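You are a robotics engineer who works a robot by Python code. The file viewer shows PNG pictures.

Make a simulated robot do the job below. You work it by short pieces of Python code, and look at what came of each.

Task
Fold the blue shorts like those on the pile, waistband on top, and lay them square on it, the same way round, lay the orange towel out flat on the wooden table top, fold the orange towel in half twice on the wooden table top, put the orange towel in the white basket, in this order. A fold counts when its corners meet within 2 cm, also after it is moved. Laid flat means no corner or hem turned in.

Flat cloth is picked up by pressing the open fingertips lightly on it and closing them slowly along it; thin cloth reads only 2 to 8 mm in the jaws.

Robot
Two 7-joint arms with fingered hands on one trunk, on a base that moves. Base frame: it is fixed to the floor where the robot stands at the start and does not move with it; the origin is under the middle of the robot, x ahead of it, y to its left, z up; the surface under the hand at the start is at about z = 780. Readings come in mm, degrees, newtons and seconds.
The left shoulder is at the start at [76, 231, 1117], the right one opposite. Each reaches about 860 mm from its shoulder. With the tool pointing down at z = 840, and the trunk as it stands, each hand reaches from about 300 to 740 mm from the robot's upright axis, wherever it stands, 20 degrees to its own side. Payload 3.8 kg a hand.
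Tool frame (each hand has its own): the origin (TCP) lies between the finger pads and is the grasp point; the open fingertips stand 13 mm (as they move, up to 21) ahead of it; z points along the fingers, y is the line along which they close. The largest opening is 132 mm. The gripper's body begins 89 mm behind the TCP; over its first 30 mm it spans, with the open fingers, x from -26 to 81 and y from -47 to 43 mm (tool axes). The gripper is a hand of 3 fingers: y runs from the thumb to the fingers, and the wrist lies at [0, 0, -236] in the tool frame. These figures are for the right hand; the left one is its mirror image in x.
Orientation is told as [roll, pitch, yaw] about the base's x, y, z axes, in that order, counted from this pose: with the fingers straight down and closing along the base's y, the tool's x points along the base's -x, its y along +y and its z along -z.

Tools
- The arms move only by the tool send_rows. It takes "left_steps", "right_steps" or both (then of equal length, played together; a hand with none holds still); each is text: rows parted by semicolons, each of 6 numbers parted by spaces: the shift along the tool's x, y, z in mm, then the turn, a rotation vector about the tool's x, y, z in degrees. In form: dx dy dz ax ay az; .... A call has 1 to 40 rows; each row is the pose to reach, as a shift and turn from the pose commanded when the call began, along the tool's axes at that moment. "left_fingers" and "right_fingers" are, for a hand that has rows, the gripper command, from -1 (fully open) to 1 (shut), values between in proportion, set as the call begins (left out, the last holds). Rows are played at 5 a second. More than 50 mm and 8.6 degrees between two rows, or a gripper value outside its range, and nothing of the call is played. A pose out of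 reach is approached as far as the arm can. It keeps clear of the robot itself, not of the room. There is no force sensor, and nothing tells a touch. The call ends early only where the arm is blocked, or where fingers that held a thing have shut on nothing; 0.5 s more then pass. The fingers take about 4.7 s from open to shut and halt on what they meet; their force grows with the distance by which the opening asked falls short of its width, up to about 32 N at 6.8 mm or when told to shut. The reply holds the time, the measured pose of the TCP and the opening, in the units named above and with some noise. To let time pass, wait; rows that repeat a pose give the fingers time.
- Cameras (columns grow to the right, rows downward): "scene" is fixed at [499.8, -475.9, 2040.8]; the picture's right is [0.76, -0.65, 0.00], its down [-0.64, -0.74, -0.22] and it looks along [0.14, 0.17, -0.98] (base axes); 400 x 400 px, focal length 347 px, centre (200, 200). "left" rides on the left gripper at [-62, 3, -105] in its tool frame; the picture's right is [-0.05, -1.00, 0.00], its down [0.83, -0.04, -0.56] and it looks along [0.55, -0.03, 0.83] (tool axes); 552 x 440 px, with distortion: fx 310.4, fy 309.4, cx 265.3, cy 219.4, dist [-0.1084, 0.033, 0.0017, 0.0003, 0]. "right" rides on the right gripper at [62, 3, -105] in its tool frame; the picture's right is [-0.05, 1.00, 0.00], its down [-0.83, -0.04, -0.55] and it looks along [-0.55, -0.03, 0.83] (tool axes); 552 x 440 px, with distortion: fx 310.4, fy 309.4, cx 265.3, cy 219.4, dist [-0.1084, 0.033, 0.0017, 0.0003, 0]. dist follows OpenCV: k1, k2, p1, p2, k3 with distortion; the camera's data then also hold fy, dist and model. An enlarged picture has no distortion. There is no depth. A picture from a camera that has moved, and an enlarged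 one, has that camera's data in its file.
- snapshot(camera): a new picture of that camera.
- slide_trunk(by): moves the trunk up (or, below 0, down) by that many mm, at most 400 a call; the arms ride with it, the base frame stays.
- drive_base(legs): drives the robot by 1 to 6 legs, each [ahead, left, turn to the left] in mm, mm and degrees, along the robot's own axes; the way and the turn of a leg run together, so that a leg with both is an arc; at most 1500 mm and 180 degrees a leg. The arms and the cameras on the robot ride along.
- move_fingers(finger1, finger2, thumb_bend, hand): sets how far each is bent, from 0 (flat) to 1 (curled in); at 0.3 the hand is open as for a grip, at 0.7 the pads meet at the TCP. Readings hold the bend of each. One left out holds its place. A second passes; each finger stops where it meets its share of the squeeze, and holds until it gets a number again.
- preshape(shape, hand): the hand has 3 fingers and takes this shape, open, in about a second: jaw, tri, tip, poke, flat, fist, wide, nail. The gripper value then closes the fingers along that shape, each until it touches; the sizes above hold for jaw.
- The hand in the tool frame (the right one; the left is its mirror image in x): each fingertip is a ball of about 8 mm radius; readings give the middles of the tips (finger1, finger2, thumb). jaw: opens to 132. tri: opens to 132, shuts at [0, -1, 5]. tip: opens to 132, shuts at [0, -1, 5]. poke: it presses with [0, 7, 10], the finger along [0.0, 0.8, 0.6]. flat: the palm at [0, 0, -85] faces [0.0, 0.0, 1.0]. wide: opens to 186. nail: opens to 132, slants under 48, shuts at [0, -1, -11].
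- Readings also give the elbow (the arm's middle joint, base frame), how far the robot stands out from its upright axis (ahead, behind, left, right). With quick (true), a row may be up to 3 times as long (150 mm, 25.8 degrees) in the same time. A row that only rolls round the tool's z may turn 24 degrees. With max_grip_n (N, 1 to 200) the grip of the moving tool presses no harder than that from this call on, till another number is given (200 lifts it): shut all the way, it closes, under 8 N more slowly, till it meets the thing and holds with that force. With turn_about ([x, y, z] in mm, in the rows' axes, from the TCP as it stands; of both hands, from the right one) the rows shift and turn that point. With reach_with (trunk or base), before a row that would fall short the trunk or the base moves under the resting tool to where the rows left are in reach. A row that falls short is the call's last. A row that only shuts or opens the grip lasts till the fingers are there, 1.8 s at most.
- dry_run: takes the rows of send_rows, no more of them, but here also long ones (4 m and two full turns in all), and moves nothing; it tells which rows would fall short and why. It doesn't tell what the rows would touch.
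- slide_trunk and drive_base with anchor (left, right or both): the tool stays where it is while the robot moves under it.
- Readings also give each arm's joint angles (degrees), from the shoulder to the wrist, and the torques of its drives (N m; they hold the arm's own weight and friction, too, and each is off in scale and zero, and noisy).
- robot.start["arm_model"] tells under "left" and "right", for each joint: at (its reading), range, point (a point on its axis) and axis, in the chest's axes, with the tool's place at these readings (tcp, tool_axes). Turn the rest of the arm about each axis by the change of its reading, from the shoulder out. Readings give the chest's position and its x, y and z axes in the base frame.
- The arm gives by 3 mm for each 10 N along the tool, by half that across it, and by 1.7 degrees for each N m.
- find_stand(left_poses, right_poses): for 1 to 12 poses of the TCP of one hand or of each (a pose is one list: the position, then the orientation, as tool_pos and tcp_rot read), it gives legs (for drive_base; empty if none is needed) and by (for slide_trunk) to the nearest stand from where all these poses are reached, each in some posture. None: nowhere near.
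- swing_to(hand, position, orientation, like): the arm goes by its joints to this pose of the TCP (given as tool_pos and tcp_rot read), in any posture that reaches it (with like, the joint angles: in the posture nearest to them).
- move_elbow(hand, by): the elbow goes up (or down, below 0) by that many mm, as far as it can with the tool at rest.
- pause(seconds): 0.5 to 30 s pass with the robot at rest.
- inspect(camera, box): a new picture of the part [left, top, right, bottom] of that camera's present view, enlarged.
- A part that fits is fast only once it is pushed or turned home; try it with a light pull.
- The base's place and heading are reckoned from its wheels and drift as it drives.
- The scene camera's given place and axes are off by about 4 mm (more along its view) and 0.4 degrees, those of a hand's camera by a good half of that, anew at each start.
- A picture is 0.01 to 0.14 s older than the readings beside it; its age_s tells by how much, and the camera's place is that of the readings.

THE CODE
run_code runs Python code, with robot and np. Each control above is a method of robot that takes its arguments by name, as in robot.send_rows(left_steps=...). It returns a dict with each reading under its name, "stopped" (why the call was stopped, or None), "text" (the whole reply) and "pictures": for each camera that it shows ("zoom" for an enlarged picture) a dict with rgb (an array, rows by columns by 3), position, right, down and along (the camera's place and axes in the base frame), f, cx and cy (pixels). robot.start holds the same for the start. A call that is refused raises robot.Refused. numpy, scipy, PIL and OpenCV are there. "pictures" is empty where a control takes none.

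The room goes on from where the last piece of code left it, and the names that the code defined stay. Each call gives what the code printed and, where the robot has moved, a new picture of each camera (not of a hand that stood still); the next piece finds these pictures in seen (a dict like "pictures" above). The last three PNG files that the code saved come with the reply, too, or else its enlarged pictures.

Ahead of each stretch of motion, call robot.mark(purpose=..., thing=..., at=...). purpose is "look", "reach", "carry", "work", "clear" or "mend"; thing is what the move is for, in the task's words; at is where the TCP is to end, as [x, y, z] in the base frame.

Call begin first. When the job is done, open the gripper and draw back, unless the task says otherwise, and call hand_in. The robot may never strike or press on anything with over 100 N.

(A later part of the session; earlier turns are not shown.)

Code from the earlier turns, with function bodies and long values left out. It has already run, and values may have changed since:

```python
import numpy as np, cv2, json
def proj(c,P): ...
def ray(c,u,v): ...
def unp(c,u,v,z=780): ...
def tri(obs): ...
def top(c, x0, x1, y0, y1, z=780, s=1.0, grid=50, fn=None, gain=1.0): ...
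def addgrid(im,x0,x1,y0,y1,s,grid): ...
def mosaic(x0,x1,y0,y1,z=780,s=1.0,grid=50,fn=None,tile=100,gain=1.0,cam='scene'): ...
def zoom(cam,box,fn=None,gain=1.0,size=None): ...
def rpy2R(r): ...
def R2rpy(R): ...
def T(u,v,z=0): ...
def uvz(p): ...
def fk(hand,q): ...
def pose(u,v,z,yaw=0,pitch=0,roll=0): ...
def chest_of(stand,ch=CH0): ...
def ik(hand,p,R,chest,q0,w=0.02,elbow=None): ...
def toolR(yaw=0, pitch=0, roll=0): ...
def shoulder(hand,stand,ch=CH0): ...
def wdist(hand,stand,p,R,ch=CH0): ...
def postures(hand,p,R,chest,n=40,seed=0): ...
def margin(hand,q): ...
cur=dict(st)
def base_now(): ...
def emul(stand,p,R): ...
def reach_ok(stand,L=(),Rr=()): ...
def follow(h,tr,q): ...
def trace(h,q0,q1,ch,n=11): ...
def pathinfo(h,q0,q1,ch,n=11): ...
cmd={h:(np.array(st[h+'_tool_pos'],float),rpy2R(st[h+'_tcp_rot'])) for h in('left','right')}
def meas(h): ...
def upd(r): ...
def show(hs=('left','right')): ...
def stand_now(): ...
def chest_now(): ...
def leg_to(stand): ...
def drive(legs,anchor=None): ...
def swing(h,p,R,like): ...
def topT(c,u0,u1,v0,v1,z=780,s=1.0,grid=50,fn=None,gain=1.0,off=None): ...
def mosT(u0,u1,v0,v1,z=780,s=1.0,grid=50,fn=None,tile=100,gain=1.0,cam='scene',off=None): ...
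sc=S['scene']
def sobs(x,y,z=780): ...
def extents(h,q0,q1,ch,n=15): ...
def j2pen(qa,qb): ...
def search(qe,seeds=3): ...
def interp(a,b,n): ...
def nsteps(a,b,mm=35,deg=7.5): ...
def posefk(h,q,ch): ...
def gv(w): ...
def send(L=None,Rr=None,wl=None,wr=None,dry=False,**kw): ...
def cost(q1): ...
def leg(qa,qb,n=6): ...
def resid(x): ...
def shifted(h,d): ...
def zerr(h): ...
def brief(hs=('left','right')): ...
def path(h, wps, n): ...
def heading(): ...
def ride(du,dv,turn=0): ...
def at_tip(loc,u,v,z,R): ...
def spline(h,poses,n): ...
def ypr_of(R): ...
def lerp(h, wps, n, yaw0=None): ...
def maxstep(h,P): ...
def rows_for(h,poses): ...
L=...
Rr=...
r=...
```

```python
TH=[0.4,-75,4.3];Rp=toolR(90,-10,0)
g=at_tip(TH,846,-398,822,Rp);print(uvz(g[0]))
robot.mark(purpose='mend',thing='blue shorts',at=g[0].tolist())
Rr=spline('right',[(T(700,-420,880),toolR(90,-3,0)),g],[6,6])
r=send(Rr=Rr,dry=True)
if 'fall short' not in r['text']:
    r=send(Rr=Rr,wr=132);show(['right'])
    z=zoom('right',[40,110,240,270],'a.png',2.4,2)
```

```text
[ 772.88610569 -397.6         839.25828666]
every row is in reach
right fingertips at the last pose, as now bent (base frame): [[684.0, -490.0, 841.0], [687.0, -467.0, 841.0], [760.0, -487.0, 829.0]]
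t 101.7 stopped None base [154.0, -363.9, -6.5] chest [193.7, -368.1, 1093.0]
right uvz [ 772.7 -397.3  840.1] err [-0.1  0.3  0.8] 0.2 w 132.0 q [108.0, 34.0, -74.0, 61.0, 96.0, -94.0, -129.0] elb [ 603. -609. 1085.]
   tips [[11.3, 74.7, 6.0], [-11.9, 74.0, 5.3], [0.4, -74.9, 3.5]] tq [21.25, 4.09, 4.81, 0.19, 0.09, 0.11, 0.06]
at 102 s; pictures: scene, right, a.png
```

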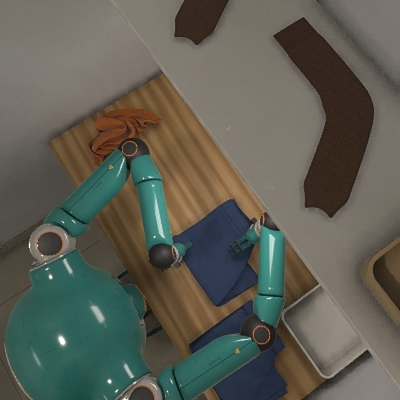

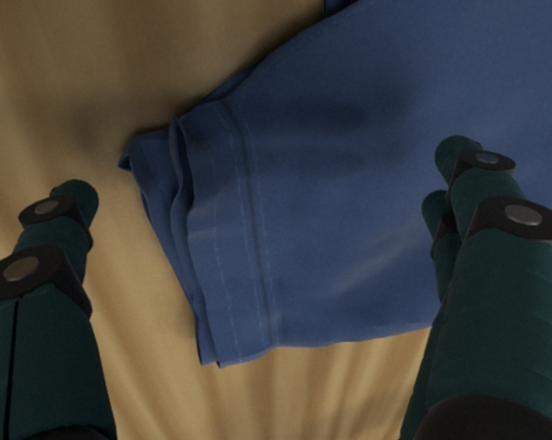

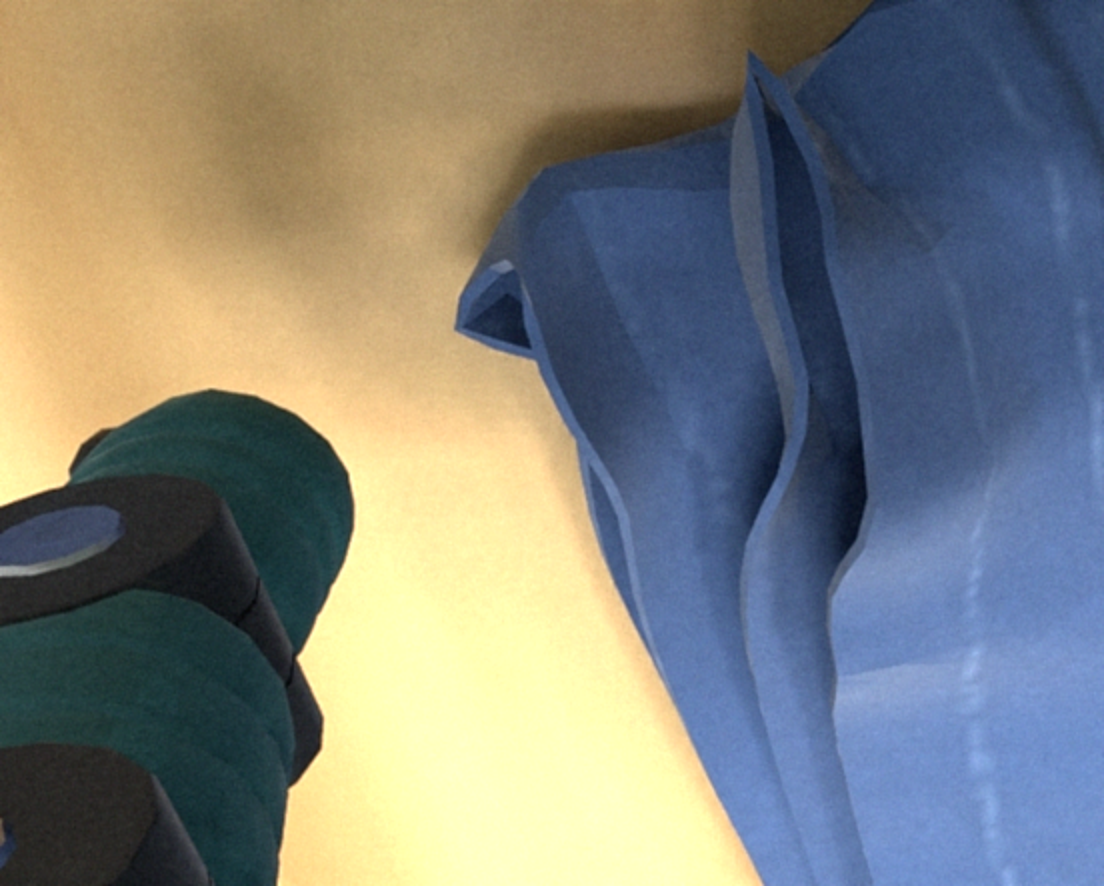

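```python
def sT(u,v,z,off=(0,0)):
    c=dict(sc);uv=proj(sc,T(u,v,z));c['position']=sc['position']+T(off[0],off[1]);return (c,uv[0],uv[1])
for n,s_,px in [('spike',(828,-401),(458,328)),('inner bend',(816,-413.5),(545,168)),('outer corner',(797.5,-425.5),(750,52))]:
    for off in((0,0),(8,3)):
        P,e=tri([sT(*s_,800,off),(z,px[0]/2,px[1]/2)]);print(n,off,uvz(P).round(1),np.round(e,1))
for n,px in [('spike',(458,328)),('vertex',(505,265)),('bend',(545,168)),('outer',(750,52)),('outer L1 mid',(860,450))]:
    print(n,[uvz(unp(z,px[0]/2,px[1]/2,zz)).round(1).tolist() for zz in(785,795,805,815)])
```

```text
spike (0, 0) [ 833.2 -402.3  796.8] [4.6 4.6]
spike (8, 3) [ 840.7 -398.2  784.4] [1.2 1.2]
inner bend (0, 0) [ 823.3 -414.2  788.8] [4.9 4.9]
inner bend (8, 3) [ 830.4 -410.7  775.5] [1.2 1.2]
outer corner (0, 0) [ 803.8 -424.5  788.2] [4.1 4.1]
outer corner (8, 3) [ 808.1 -422.7  786.5] [0.1 0.1]
spike [[841.7, -398.7, 785.0], [838.4, -402.5, 795.0], [835.0, -406.4, 805.0], [831.7, -410.2, 815.0]]
vertex [[835.5, -404.6, 785.0], [832.5, -408.0, 795.0], [829.6, -411.5, 805.0], [826.6, -415.0, 815.0]]
bend [[829.2, -413.6, 785.0], [826.6, -416.5, 795.0], [824.1, -419.4, 805.0], [821.5, -422.3, 815.0]]
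outer [[808.2, -422.4, 785.0], [806.9, -424.7, 795.0], [805.7, -427.1, 805.0], [804.4, -429.4, 815.0]]
outer L1 mid [[805.5, -379.8, 785.0], [804.4, -384.9, 795.0], [803.4, -389.9, 805.0], [802.3, -394.9, 815.0]]
at 102 s; pictures: none, as the robot has not moved
```

```python
Rp=toolR(90,-10,0)
robot.mark(purpose='mend',thing='blue shorts',at=at_tip(TH,818,-408,795,Rp)[0].tolist())
Rr=spline('right',[at_tip(TH,800,-412,835,Rp),at_tip(TH,787,-415,815,Rp),at_tip(TH,789,-415,801,Rp),at_tip(TH,803,-413,797.5,Rp),at_tip(TH,818,-408,795,Rp)],[3,2,2,3,3])
r=send(Rr=Rr);show(['right'])
z=zoom('right',[20,110,220,270],'a.png',2.6,2)
```

```text
t 104.7 stopped None base [154.0, -364.0, -6.5] chest [193.0, -368.2, 1093.9]
right uvz [ 744.1 -407.9  813. ] err [-0.8 -0.3  0.7] 0.2 w 131.6 q [104.0, 38.0, -74.0, 72.0, 95.0, -91.0, -124.0] elb [ 596. -640. 1071.]
   tips [[11.3, 74.7, 6.0], [-11.2, 73.8, 5.8], [0.4, -74.9, 3.5]] tq [20.73, 3.36, 5.42, -0.35, 0.06, 0.15, -0.04]
at 105 s; pictures: scene, right, a.png
```

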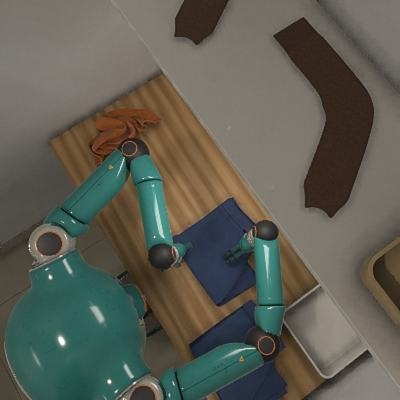

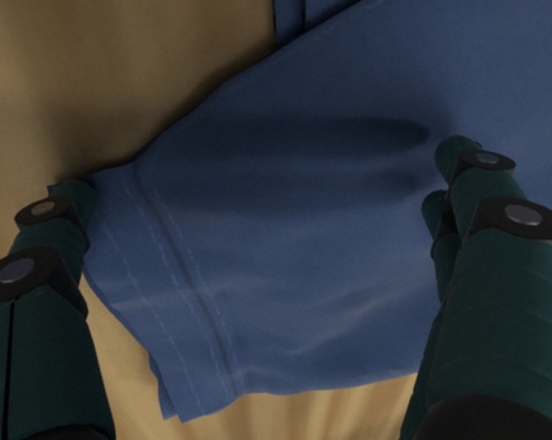

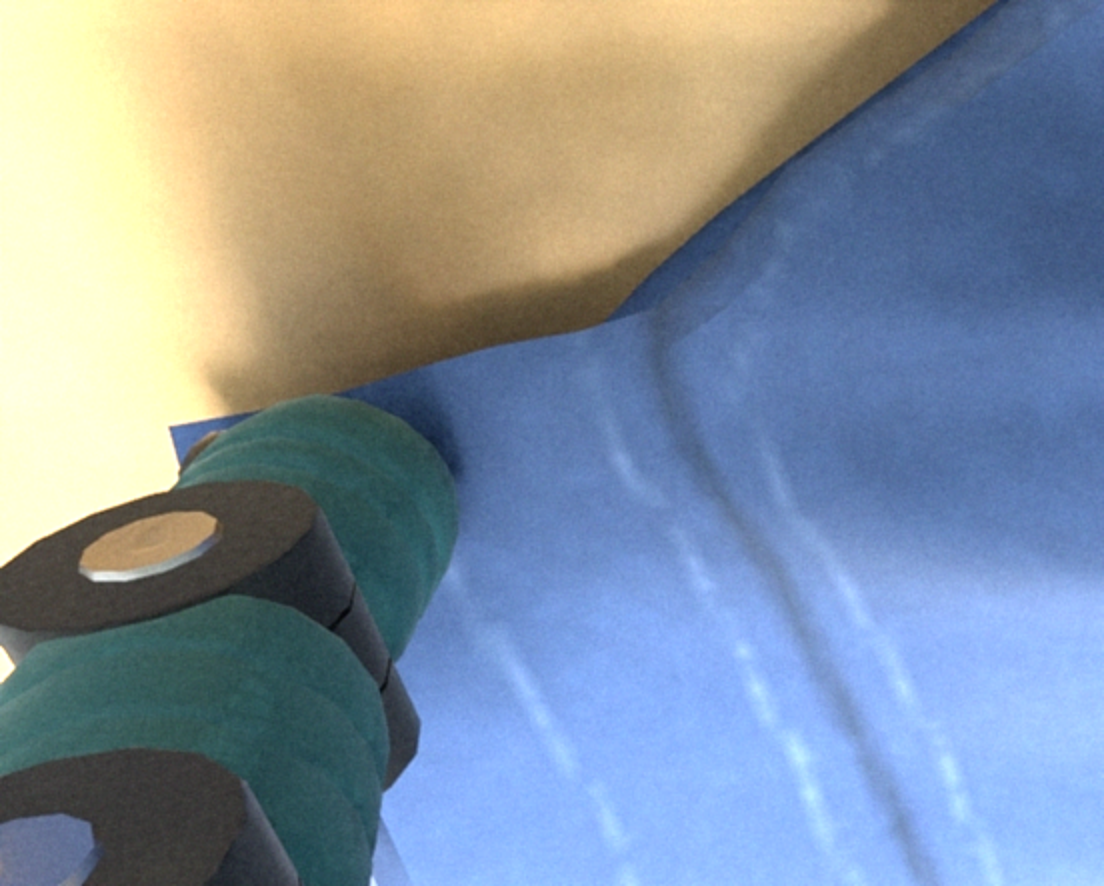

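```python
print([uvz(unp(z,171/2,428/2,zz)).round(1) for zz in(790,796)])
robot.mark(purpose='reach',thing='blue shorts',at=T(560,-450,880).tolist())
Rr=spline('right',[at_tip(TH,819,-408,808,Rp),at_tip(TH,815,-410,850,Rp)],[2,3])
r=send(Rr=Rr,wr=110);show(['right'])
z=zoom('right',[20,70,220,230],'a.png',2.6,2)
Rr=lerp('right',[(670,-430,885,90,0,0),(565,-450,885,90,8,0)],[3,4])
r=send(Rr=Rr,wr=60);show(['right'])
mosT(680,860,-560,-220,z=795,s=3.2,fn='b.png',gain=2.0,tile=66,grid=20);
```

```text
[array([ 834.9, -416.9,  790. ]), array([ 831.3, -419.4,  796. ])]
t 106.1 stopped None base [154.0, -364.0, -6.5] chest [193.2, -368.2, 1094.0]
right uvz [ 742.2 -410.   867.7] err [ 0.3 -0.4  0.4] 0.3 w 102.8 q [109.0, 41.0, -73.0, 74.0, 98.0, -95.0, -122.0] elb [ 597. -645. 1101.]
   tips [[12.6, 57.8, 6.9], [-12.2, 57.7, 5.7], [-0.1, -57.7, 6.6]] tq [20.63, 3.36, 5.56, -0.25, 0.19, -0.02, -0.05]
t 108.1 stopped None base [154.0, -364.0, -6.5] chest [193.1, -368.3, 1093.4]
right uvz [ 564.1 -450.4  885.4] err [-0.9 -0.4  0.4] 0.4 w 58.8 q [107.0, 61.0, -71.0, 137.0, 87.0, -89.0, -80.0] elb [ 555. -749. 1128.]
   tips [[12.4, 37.4, 4.8], [-12.1, 38.4, 5.7], [0.0, -38.1, 4.4]] tq [14.55, 2.45, 4.86, -0.86, 0.0, 0.01, -0.07]
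at 108 s; pictures: scene, right, a.png, b.png
```

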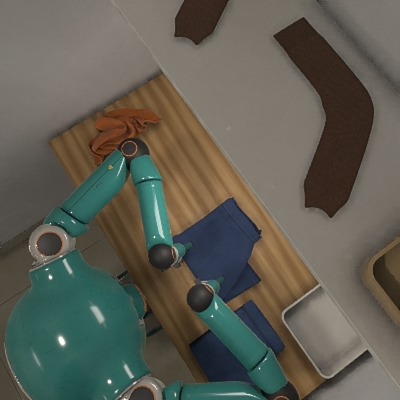

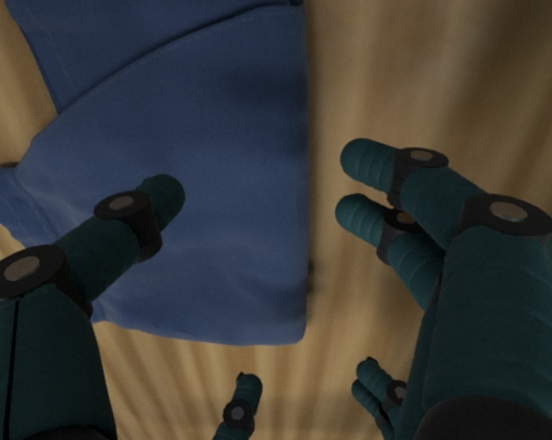

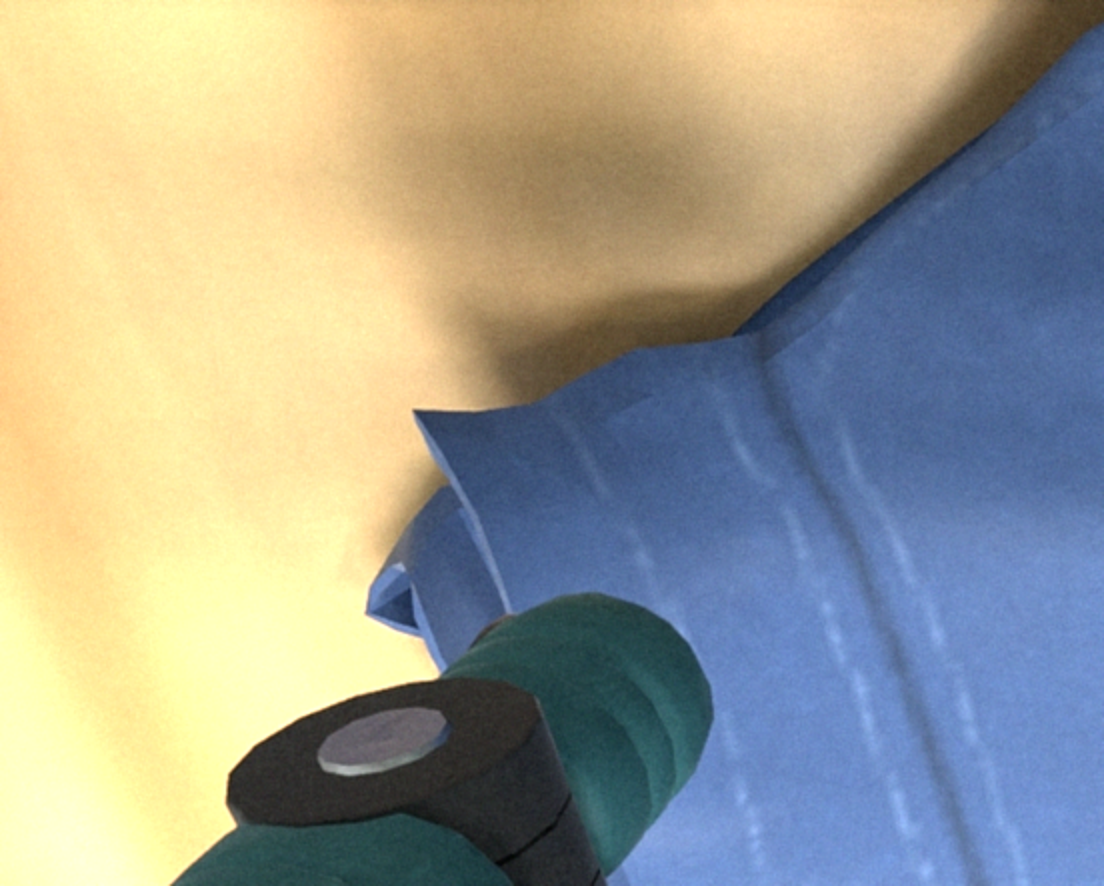

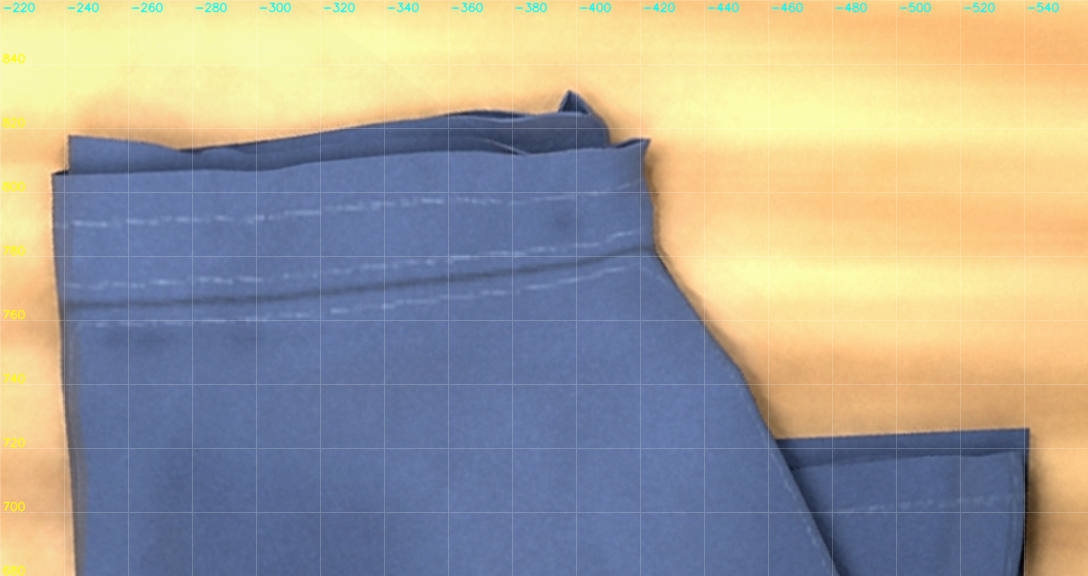

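```python
sp=uvz(unp(z,368/2,612/2,786));print('spike',sp.round(1),'vertex',uvz(unp(z,398/2,570/2,790)).round(1),'outer',uvz(unp(z,414/2,410/2,800)).round(1))
Rp=toolR(90,-10,0);a,b=sp[0]-1.5,sp[1]-1
robot.mark(purpose='mend',thing='blue shorts',at=at_tip(TH,a-3,b-24,790,Rp)[0].tolist())
Rr=spline('right',[(T(700,-415,875),toolR(90,-3,0)),at_tip(TH,a,b,820,Rp),at_tip(TH,a,b,790,Rp)],[5,4,4])
r=send(Rr=Rr,wr=132);brief(['right'])
z=zoom('right',[0,120,160,250],'a.png',2.6,2)
```

```text
spike [ 845.9 -396.   786. ] vertex [ 839.  -402.4  790. ] outer [ 826.7 -423.2  800. ]
right cmd z 807.3 err [-0.3 -0.6  0.7] w 131.2 tq [21.05, 3.41, 4.78, 0.11] tips [[12.1, 74.0, 5.4], [-12.5, 74.4, 5.4], [-0.4, -75.3, 3.8]] chz 1095.2
at 111 s; pictures: scene, right, a.png
```

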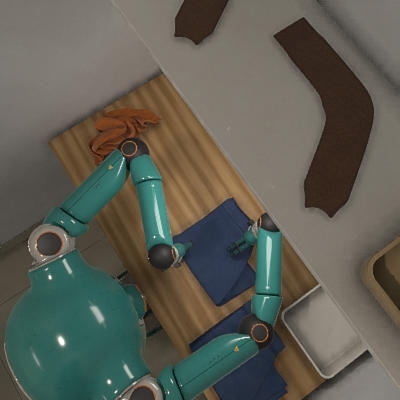

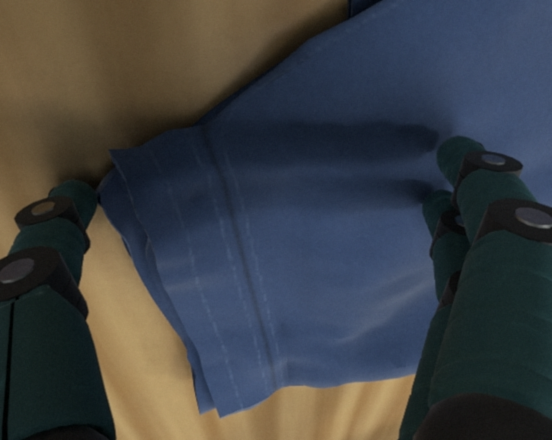

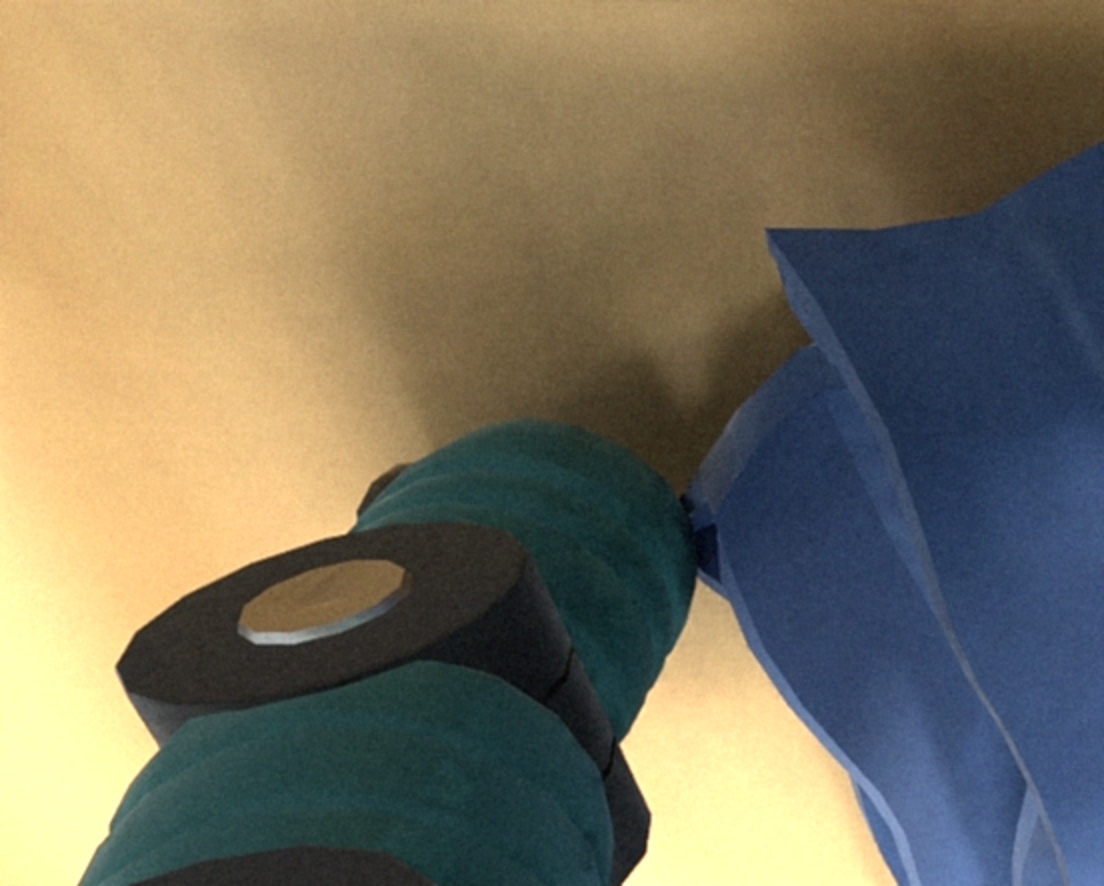

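```python
Rr=spline('right',[shifted('right',(-2.5,0,-1)),shifted('right',(-6,-22,-1))],[2,6])
r=send(Rr=Rr);brief(['right'])
z=zoom('right',[0,120,160,250],'a.png',2.6,2)
```

```text
right cmd z 806.3 err [-0.2  0.   0.4] w 131.2 tq [20.68, 3.82, 5.12, -0.24] tips [[12.1, 74.0, 5.4], [-12.5, 74.4, 5.4], [-0.4, -75.3, 3.8]] chz 1095.2
at 113 s; pictures: scene, right, a.png
```

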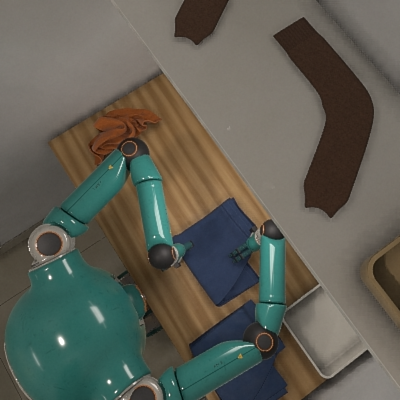

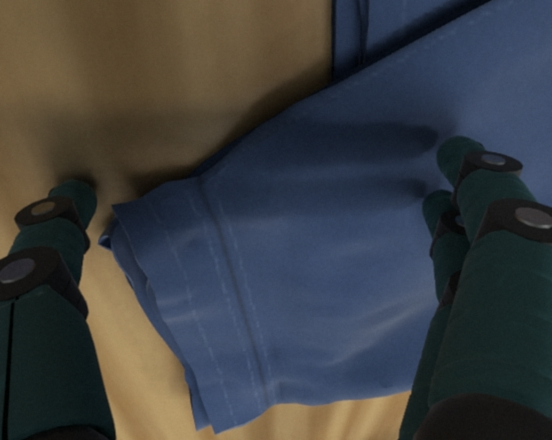

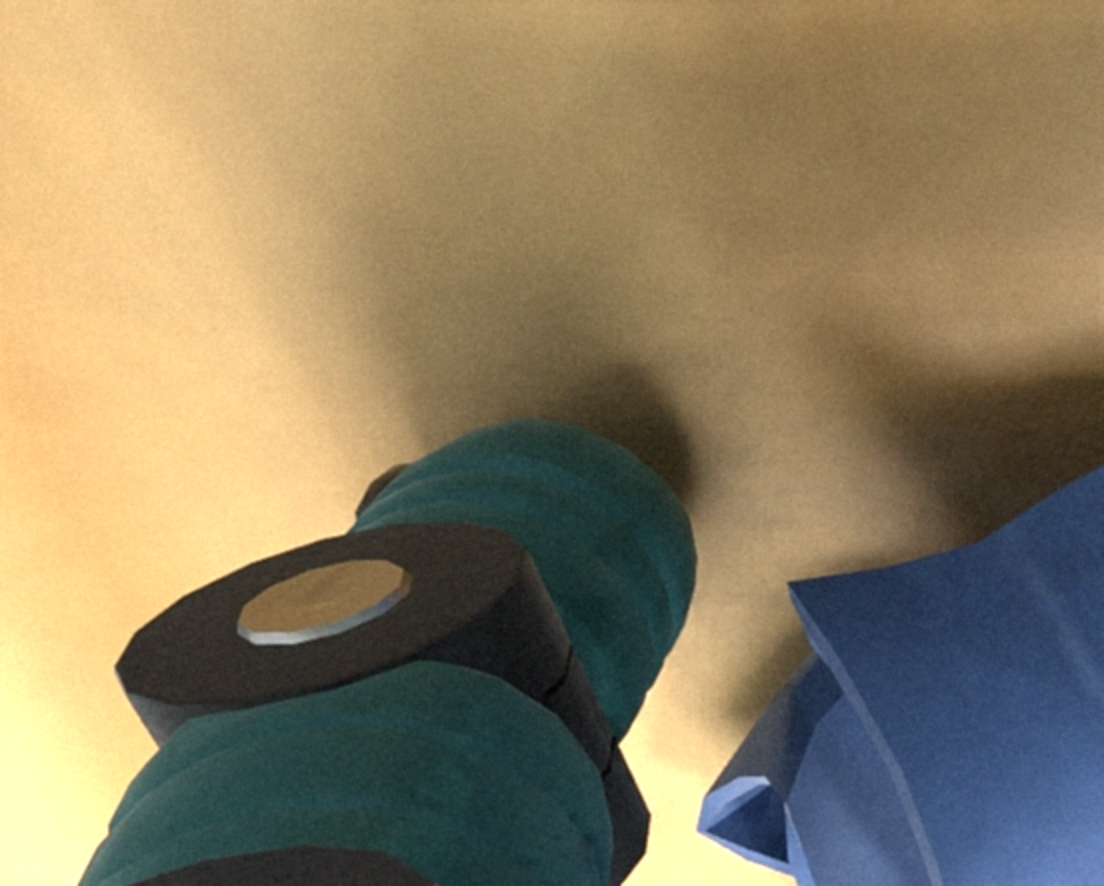

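```python
zA=zoom('right',[70,180,160,270],'a.png',3.0,2)
zs=zoom('scene',[228,200,294,266],'b.png',2.2,2.5)
print(uvz(zA['position']))
```

```text
[ 780.62572099 -480.62015536  910.9       ]
at 113 s; pictures: a.png, b.png
```

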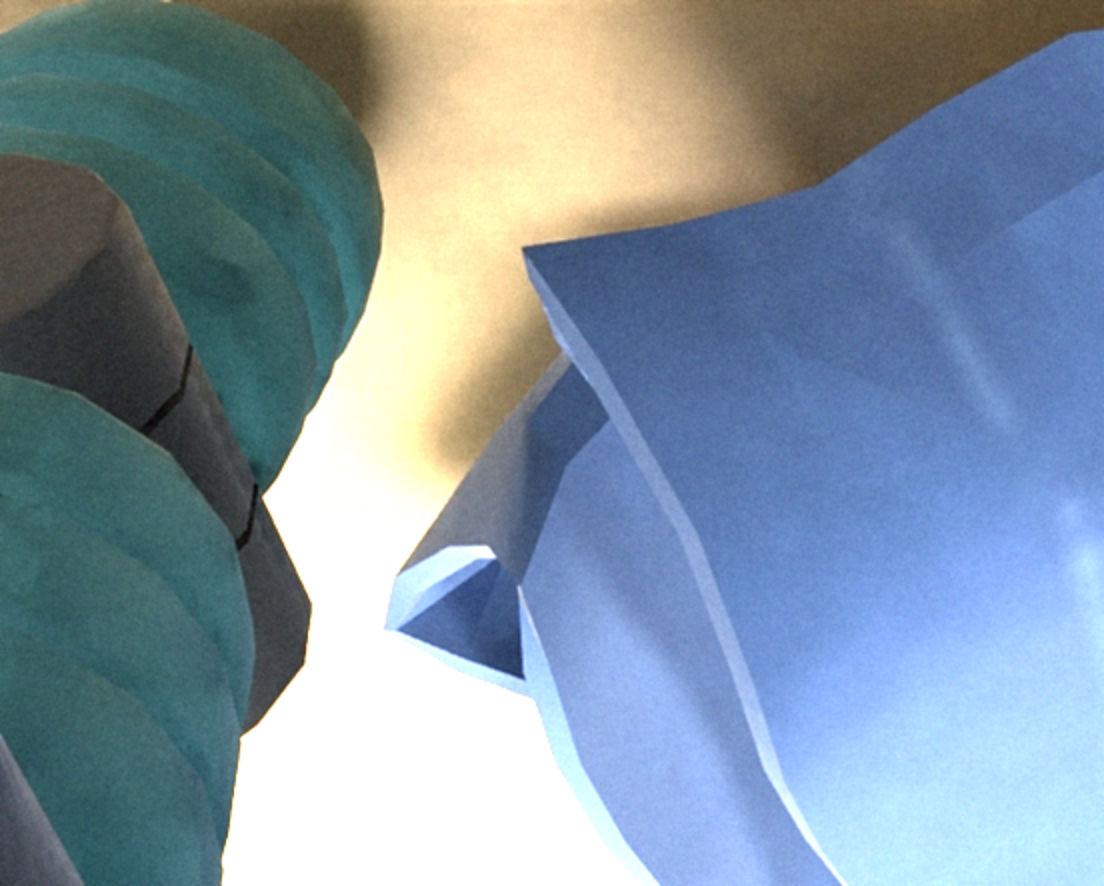

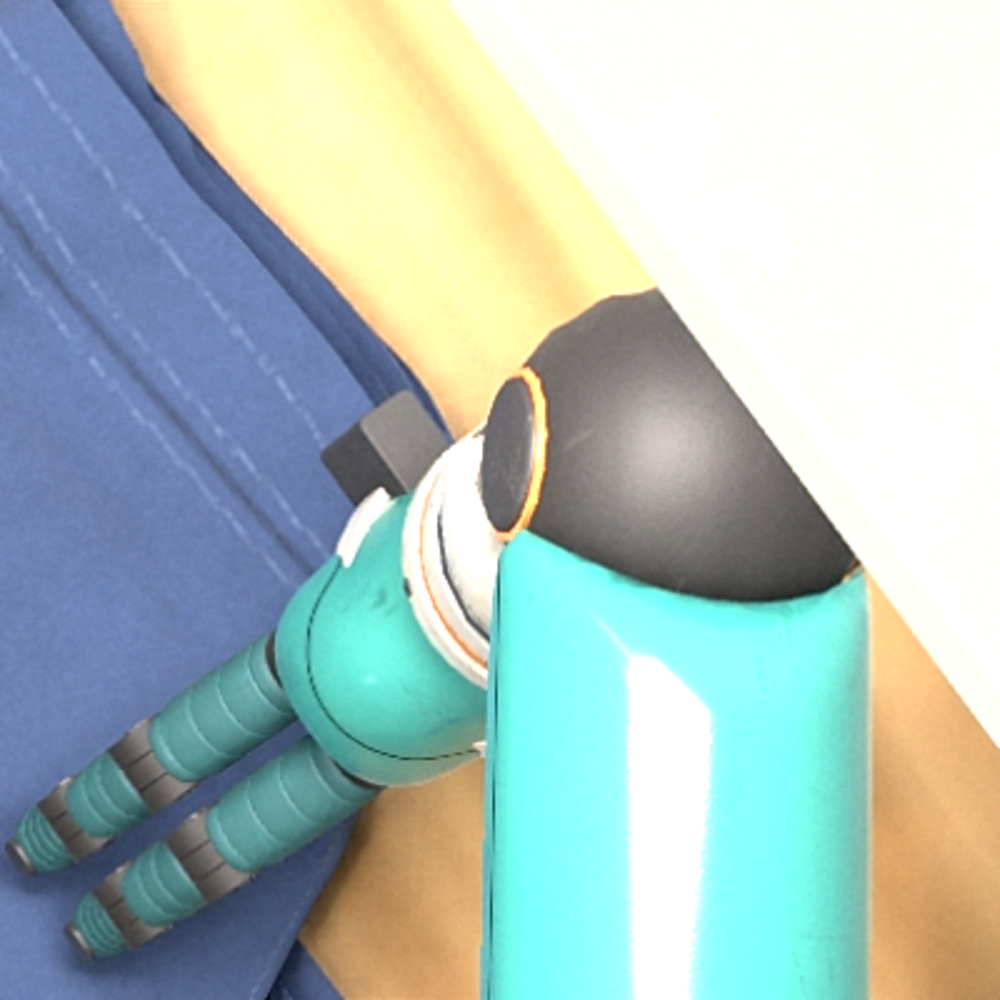

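```python
for n,px in [('spike',(387,628)),('loop top',(460,548)),('L3 turn',(520,585)),('side mid',(560,355)),('outer',(524,247))]:
    print(n,[uvz(unp(zA,px[0]/2,px[1]/2,zz)).round(1).tolist() for zz in(784,790,796,802)])
uv=proj(sc,T(817,-423,795));c=dict(sc);c['position']=sc['position']+T(9,3)
print(uvz(tri([(c,uv[0],uv[1]),(zA,262,123.5)])[0]))
uv=proj(sc,T(831.5,-398,795))
print(uvz(tri([(c,uv[0],uv[1]),(zA,193.5,314)])[0]))
```

```text
spike [[844.6, -394.7, 784.0], [841.6, -398.7, 790.0], [838.6, -402.8, 796.0], [835.5, -406.9, 802.0]]
loop top [[839.8, -398.8, 784.0], [837.0, -402.6, 790.0], [834.2, -406.5, 796.0], [831.4, -410.4, 802.0]]
L3 turn [[837.8, -396.1, 784.0], [835.1, -400.1, 790.0], [832.4, -404.1, 796.0], [829.7, -408.1, 802.0]]
side mid [[832.0, -408.8, 784.0], [829.5, -412.2, 790.0], [827.1, -415.6, 796.0], [824.7, -419.0, 802.0]]
outer [[831.7, -414.8, 784.0], [829.3, -417.9, 790.0], [826.9, -421.0, 796.0], [824.5, -424.1, 802.0]]
[ 826.62815785 -420.30281905  794.98819852]
[ 843.37984976 -395.19495757  785.03970419]
at 113 s; pictures: none, as the robot has not moved
```

```python
robot.mark(purpose='mend',thing='blue shorts',at=at_tip(TH,825,-390,796,Rp)[0].tolist())
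Rr=spline('right',[at_tip(TH,838,-419,808,Rp),at_tip(TH,815,-410,814,Rp),at_tip(TH,812,-408,795.5,Rp),at_tip(TH,825,-390,795.5,Rp),at_tip(TH,825,-390,812,Rp),at_tip(TH,812,-392,850,Rp)],[2,3,3,5,2,3])
r=send(Rr=Rr);brief(['right'])
zB=zoom('right',[40,80,190,230],'a.png',2.8,2)
```

```text
right cmd z 867.3 err [-0.6 -0.7  0.6] w 131.6 tq [20.8, 3.39, 5.56, -0.44] tips [[12.1, 74.0, 5.4], [-12.5, 74.4, 5.4], [-0.4, -75.3, 3.8]] chz 1094.4
at 117 s; pictures: scene, right, a.png
```

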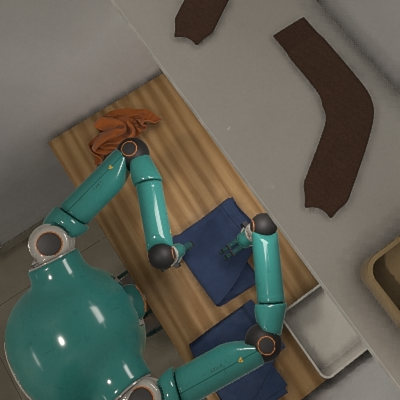

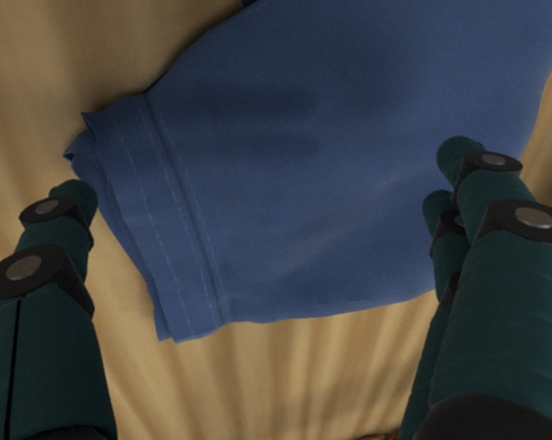

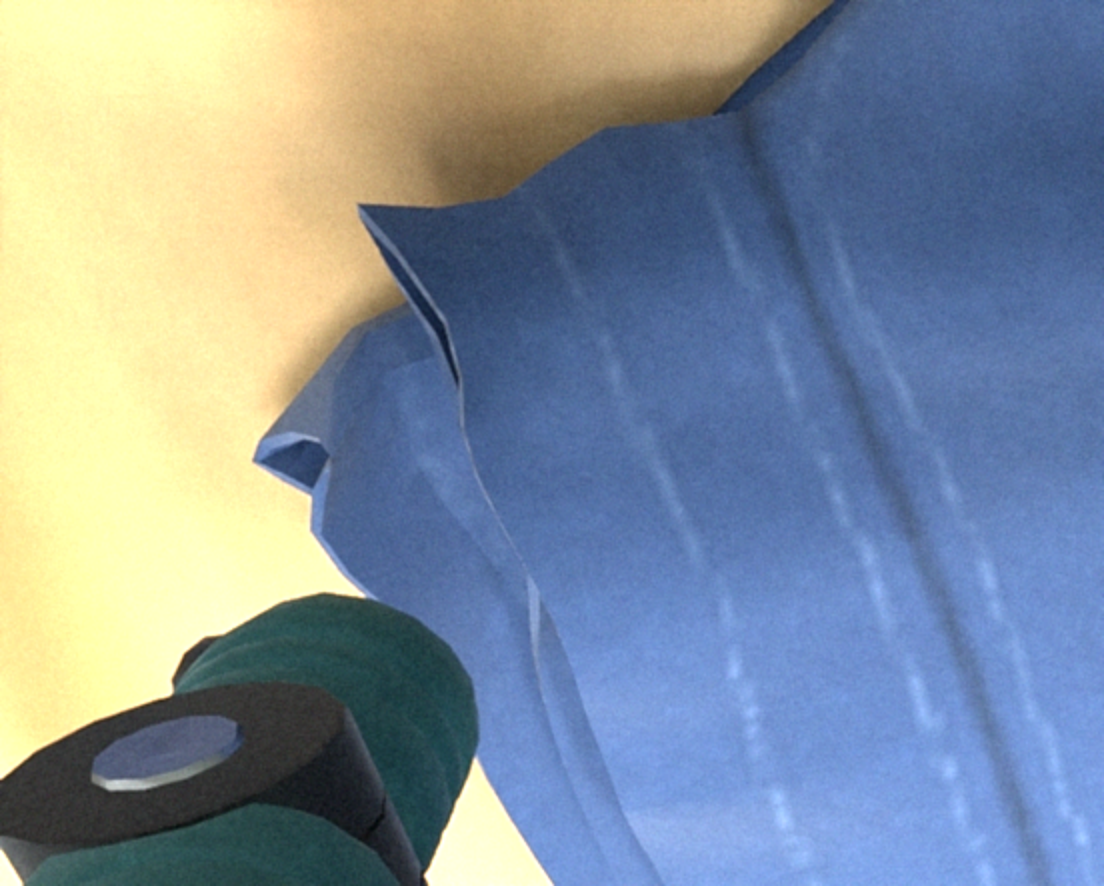

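```python
for n,px,zz in [('spike',(254,460),785),('loop top',(300,435),788),('L3 edge',(315,530),788),('L3 edge2',(370,600),788),('outer',(359,205),797)]:
    print(n,uvz(unp(zB,px[0]/2,px[1]/2,zz)).round(1).tolist())
topT(zB,780,880,-450,-350,z=790,s=9,fn='a.png',gain=2.6,grid=10);
```

```text
spike [848.2, -393.8, 785.0]
loop top [841.5, -396.9, 788.0]
L3 edge [843.9, -386.7, 788.0]
L3 edge2 [841.6, -378.3, 788.0]
outer [824.1, -420.1, 797.0]
at 117 s; pictures: a.png
```

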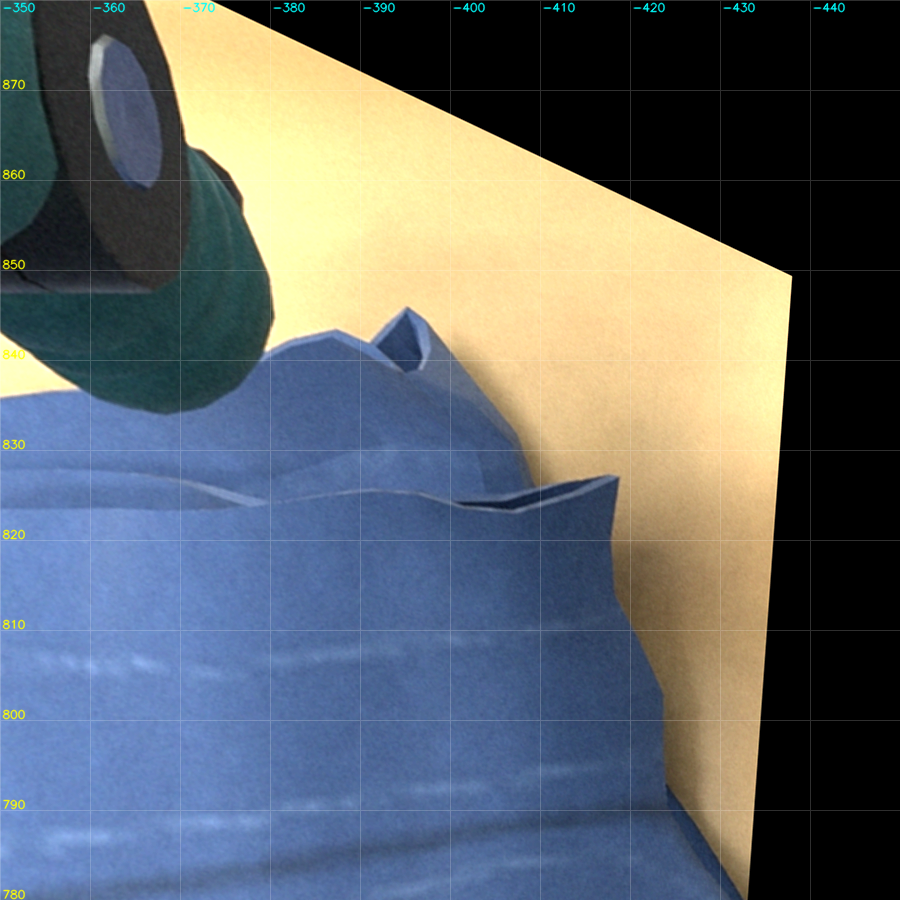

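```python
robot.mark(purpose='mend',thing='blue shorts',at=at_tip(TH,832,-418,790,Rp)[0].tolist())
Rr=spline('right',[at_tip(TH,839,-395,815,Rp),at_tip(TH,839,-395,790,Rp),at_tip(TH,832,-418,789.5,Rp)],[3,3,6])
r=send(Rr=Rr);brief(['right'])
zC=zoom('right',[0,120,160,250],'b.png',2.6,2)
Rr=spline('right',[at_tip(TH,833,-418,808,Rp),at_tip(TH,812,-410,850,Rp)],[2,3])
r=send(Rr=Rr);brief(['right'])
zB=zoom('right',[40,80,190,230])
topT(zB,780,880,-450,-350,z=790,s=9,fn='a.png',gain=2.6,grid=10);
```

```text
right cmd z 806.8 err [-0.5 -0.4  0.2] w 131.6 tq [20.68, 4.13, 5.29, 0.13] tips [[12.1, 74.0, 5.4], [-12.5, 74.4, 5.4], [-0.4, -75.3, 3.8]] chz 1093.8
right cmd z 867.3 err [-0.5 -0.9  1.1] w 131.6 tq [20.44, 3.37, 5.7, -0.37] tips [[12.1, 74.0, 5.4], [-12.5, 74.4, 5.4], [-0.4, -75.3, 3.8]] chz 1093.8
at 121 s; pictures: scene, right, b.png, a.png
```

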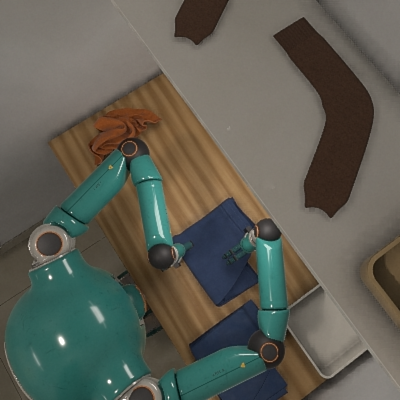

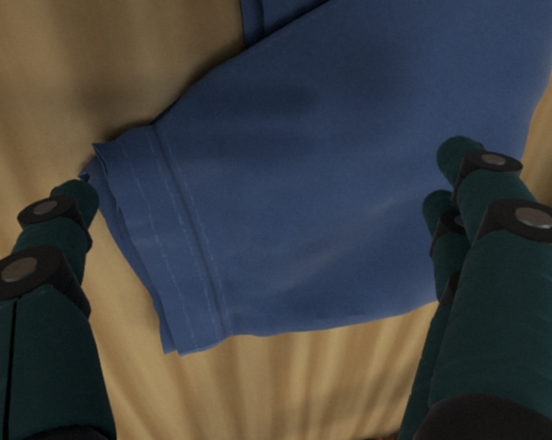

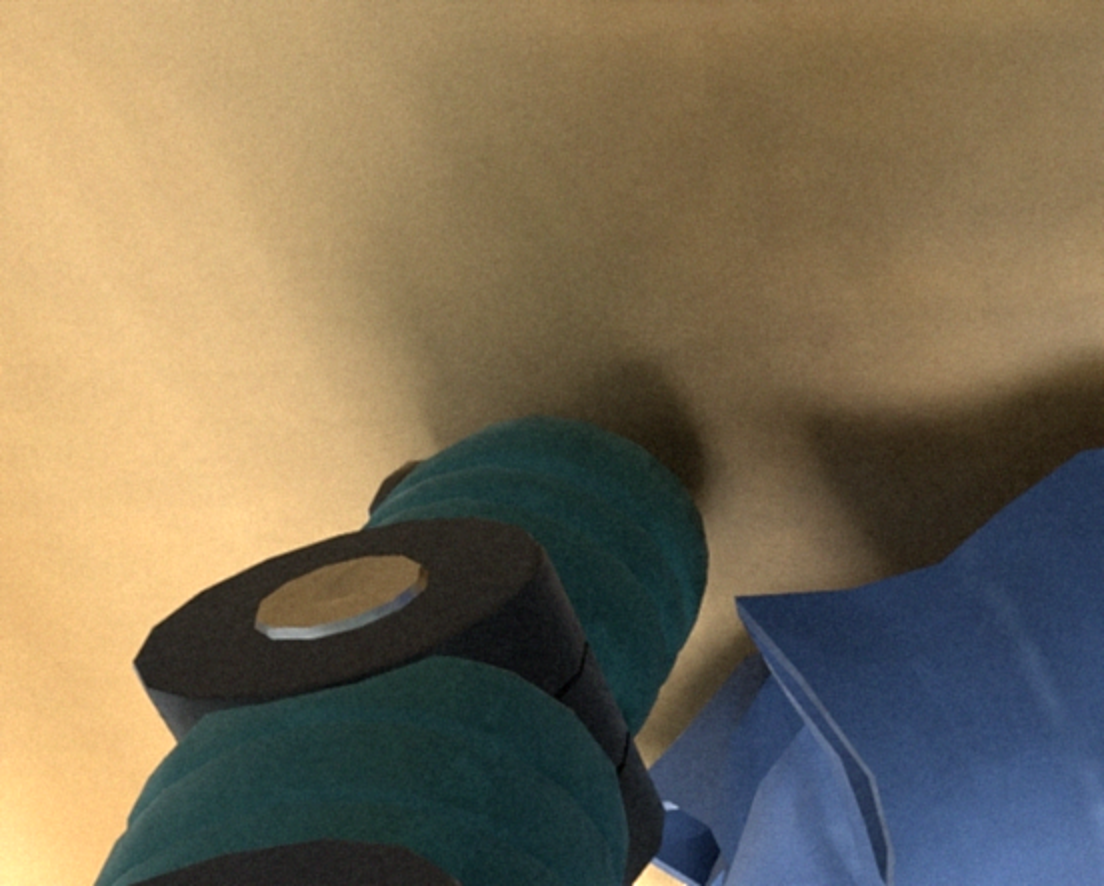

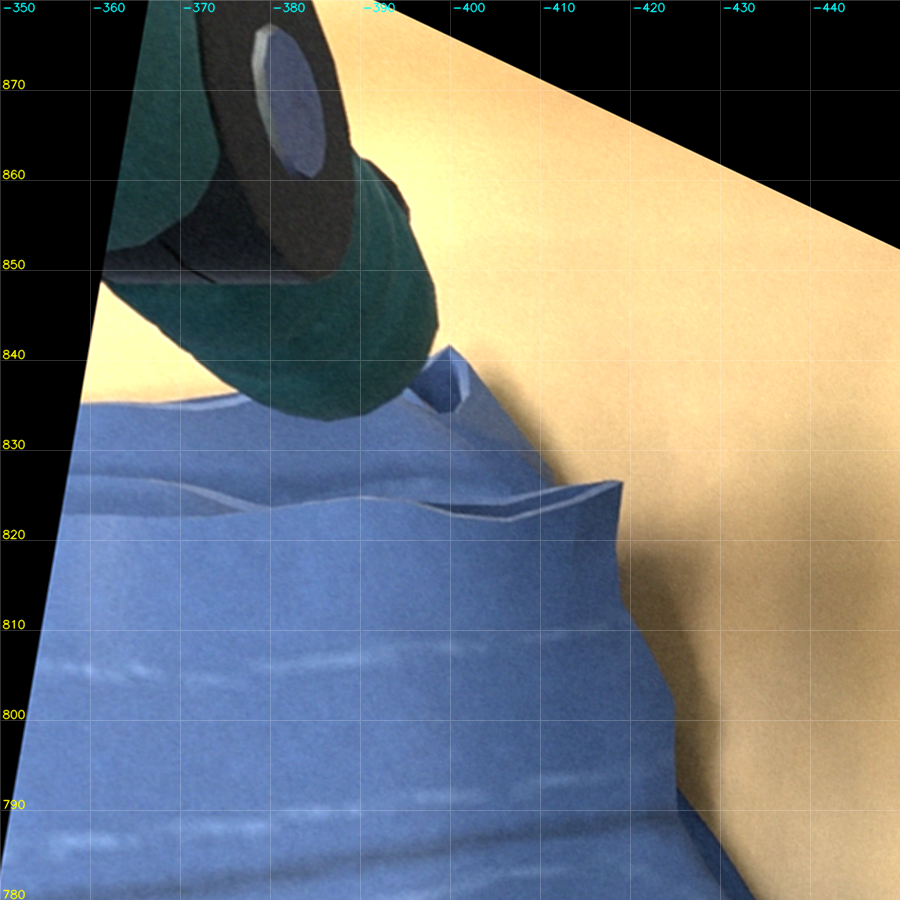

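```python
def press(h,target=1.2,step=1.5,maxn=5,base=0.3):
    for i in range(maxn):
        e=zerr(h)-base
        if e>=target: break
        d=-(step if e<0.4 else max(0.8,target-e))
        send(**{('L' if h=='left' else 'Rr'):[shifted(h,(0,0,d))]})
        print(h,'z',round(cmd[h][0][2],1),'err',round(zerr(h),1),cur[h+'_joint torques'][:4])
Rr=spline('right',[at_tip(TH,835,-397,815,Rp),at_tip(TH,835,-397,788,Rp)],[3,4])
r=send(Rr=Rr);brief(['right'])
press('right',1.0)
r=send(Rr=interp(cmd['right'],shifted('right',(-3,-19,0)),5));brief(['right'])
zC=zoom('right',[0,120,160,250],'b.png',2.6,2)
```

```text
right cmd z 805.3 err [0.3 0.1 1.1] w 131.6 tq [19.86, 3.84, 4.48, 0.19] tips [[12.1, 74.0, 5.4], [-12.5, 74.4, 5.4], [-0.4, -75.3, 3.8]] chz 1094.7
right z 804.5 err 1.6 [19.04, 3.34, 4.31, -0.56]
right cmd z 804.5 err [ 0.  -0.1  1.1] w 131.6 tq [18.07, 4.31, 4.22, -0.41] tips [[12.1, 74.0, 5.4], [-12.5, 74.4, 5.4], [-0.4, -75.3, 3.8]] chz 1094.6
at 125 s; pictures: scene, right, b.png
```

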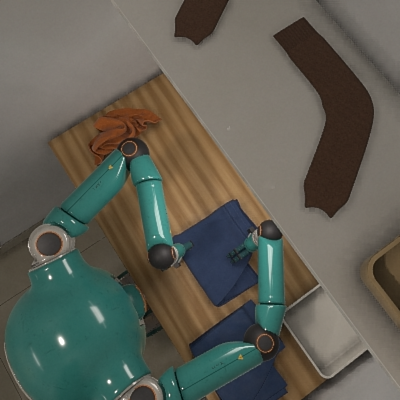

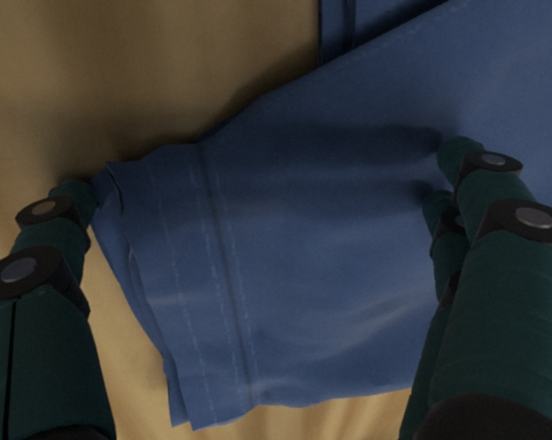

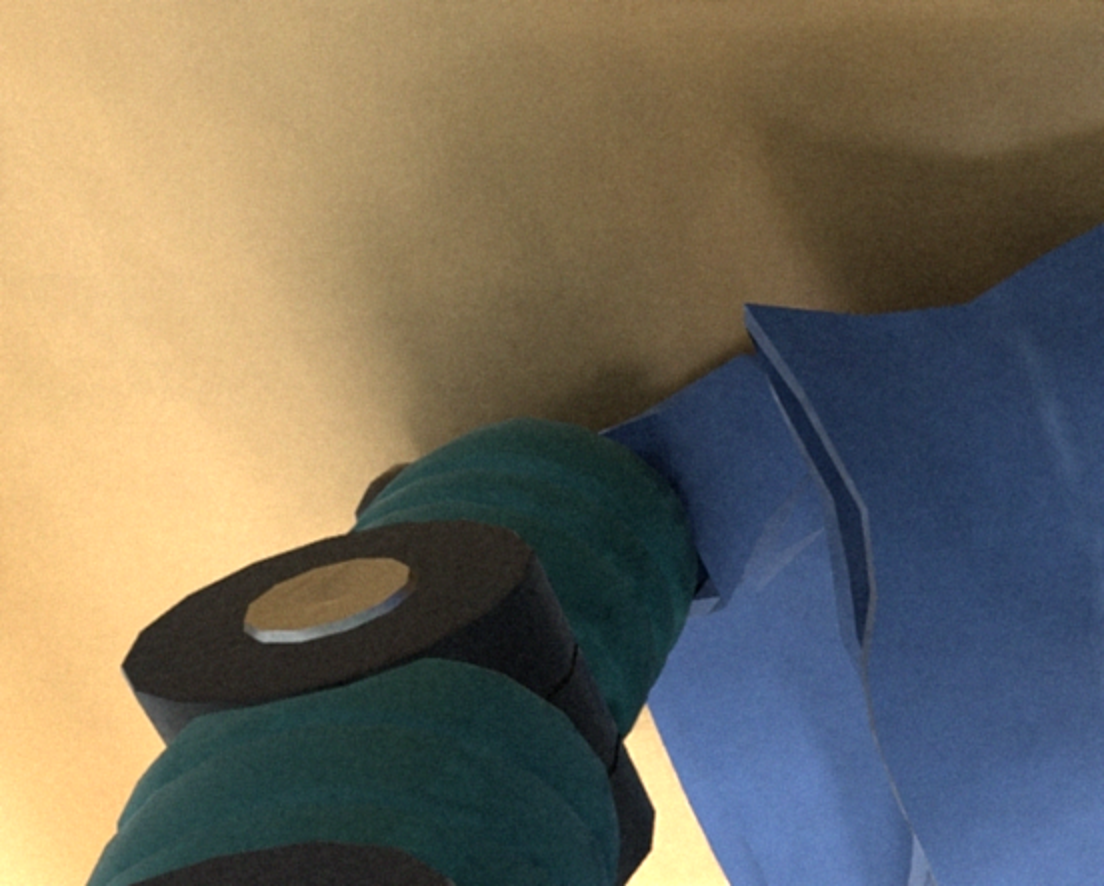

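```python
print('outer',uvz(unp(zC,747/2,304/2,797)).round(1))
Rr=spline('right',[at_tip(TH,833,-416,806,Rp),at_tip(TH,812,-402,850,Rp)],[2,3])
r=send(Rr=Rr);brief(['right'])
zB=zoom('right',[30,50,180,200],'b.png',2.8,2)
topT(zB,780,880,-460,-360,z=790,s=9,fn='a.png',gain=2.6,grid=10);
```

```text
outer [ 816.7 -437.   797. ]
right cmd z 867.3 err [-1.  -0.7  0.8] w 131.7 tq [20.16, 3.07, 5.67, -0.33] tips [[12.1, 74.0, 5.4], [-12.5, 74.4, 5.4], [-0.4, -75.3, 3.8]] chz 1093.7
at 126 s; pictures: scene, right, b.png, a.png
```

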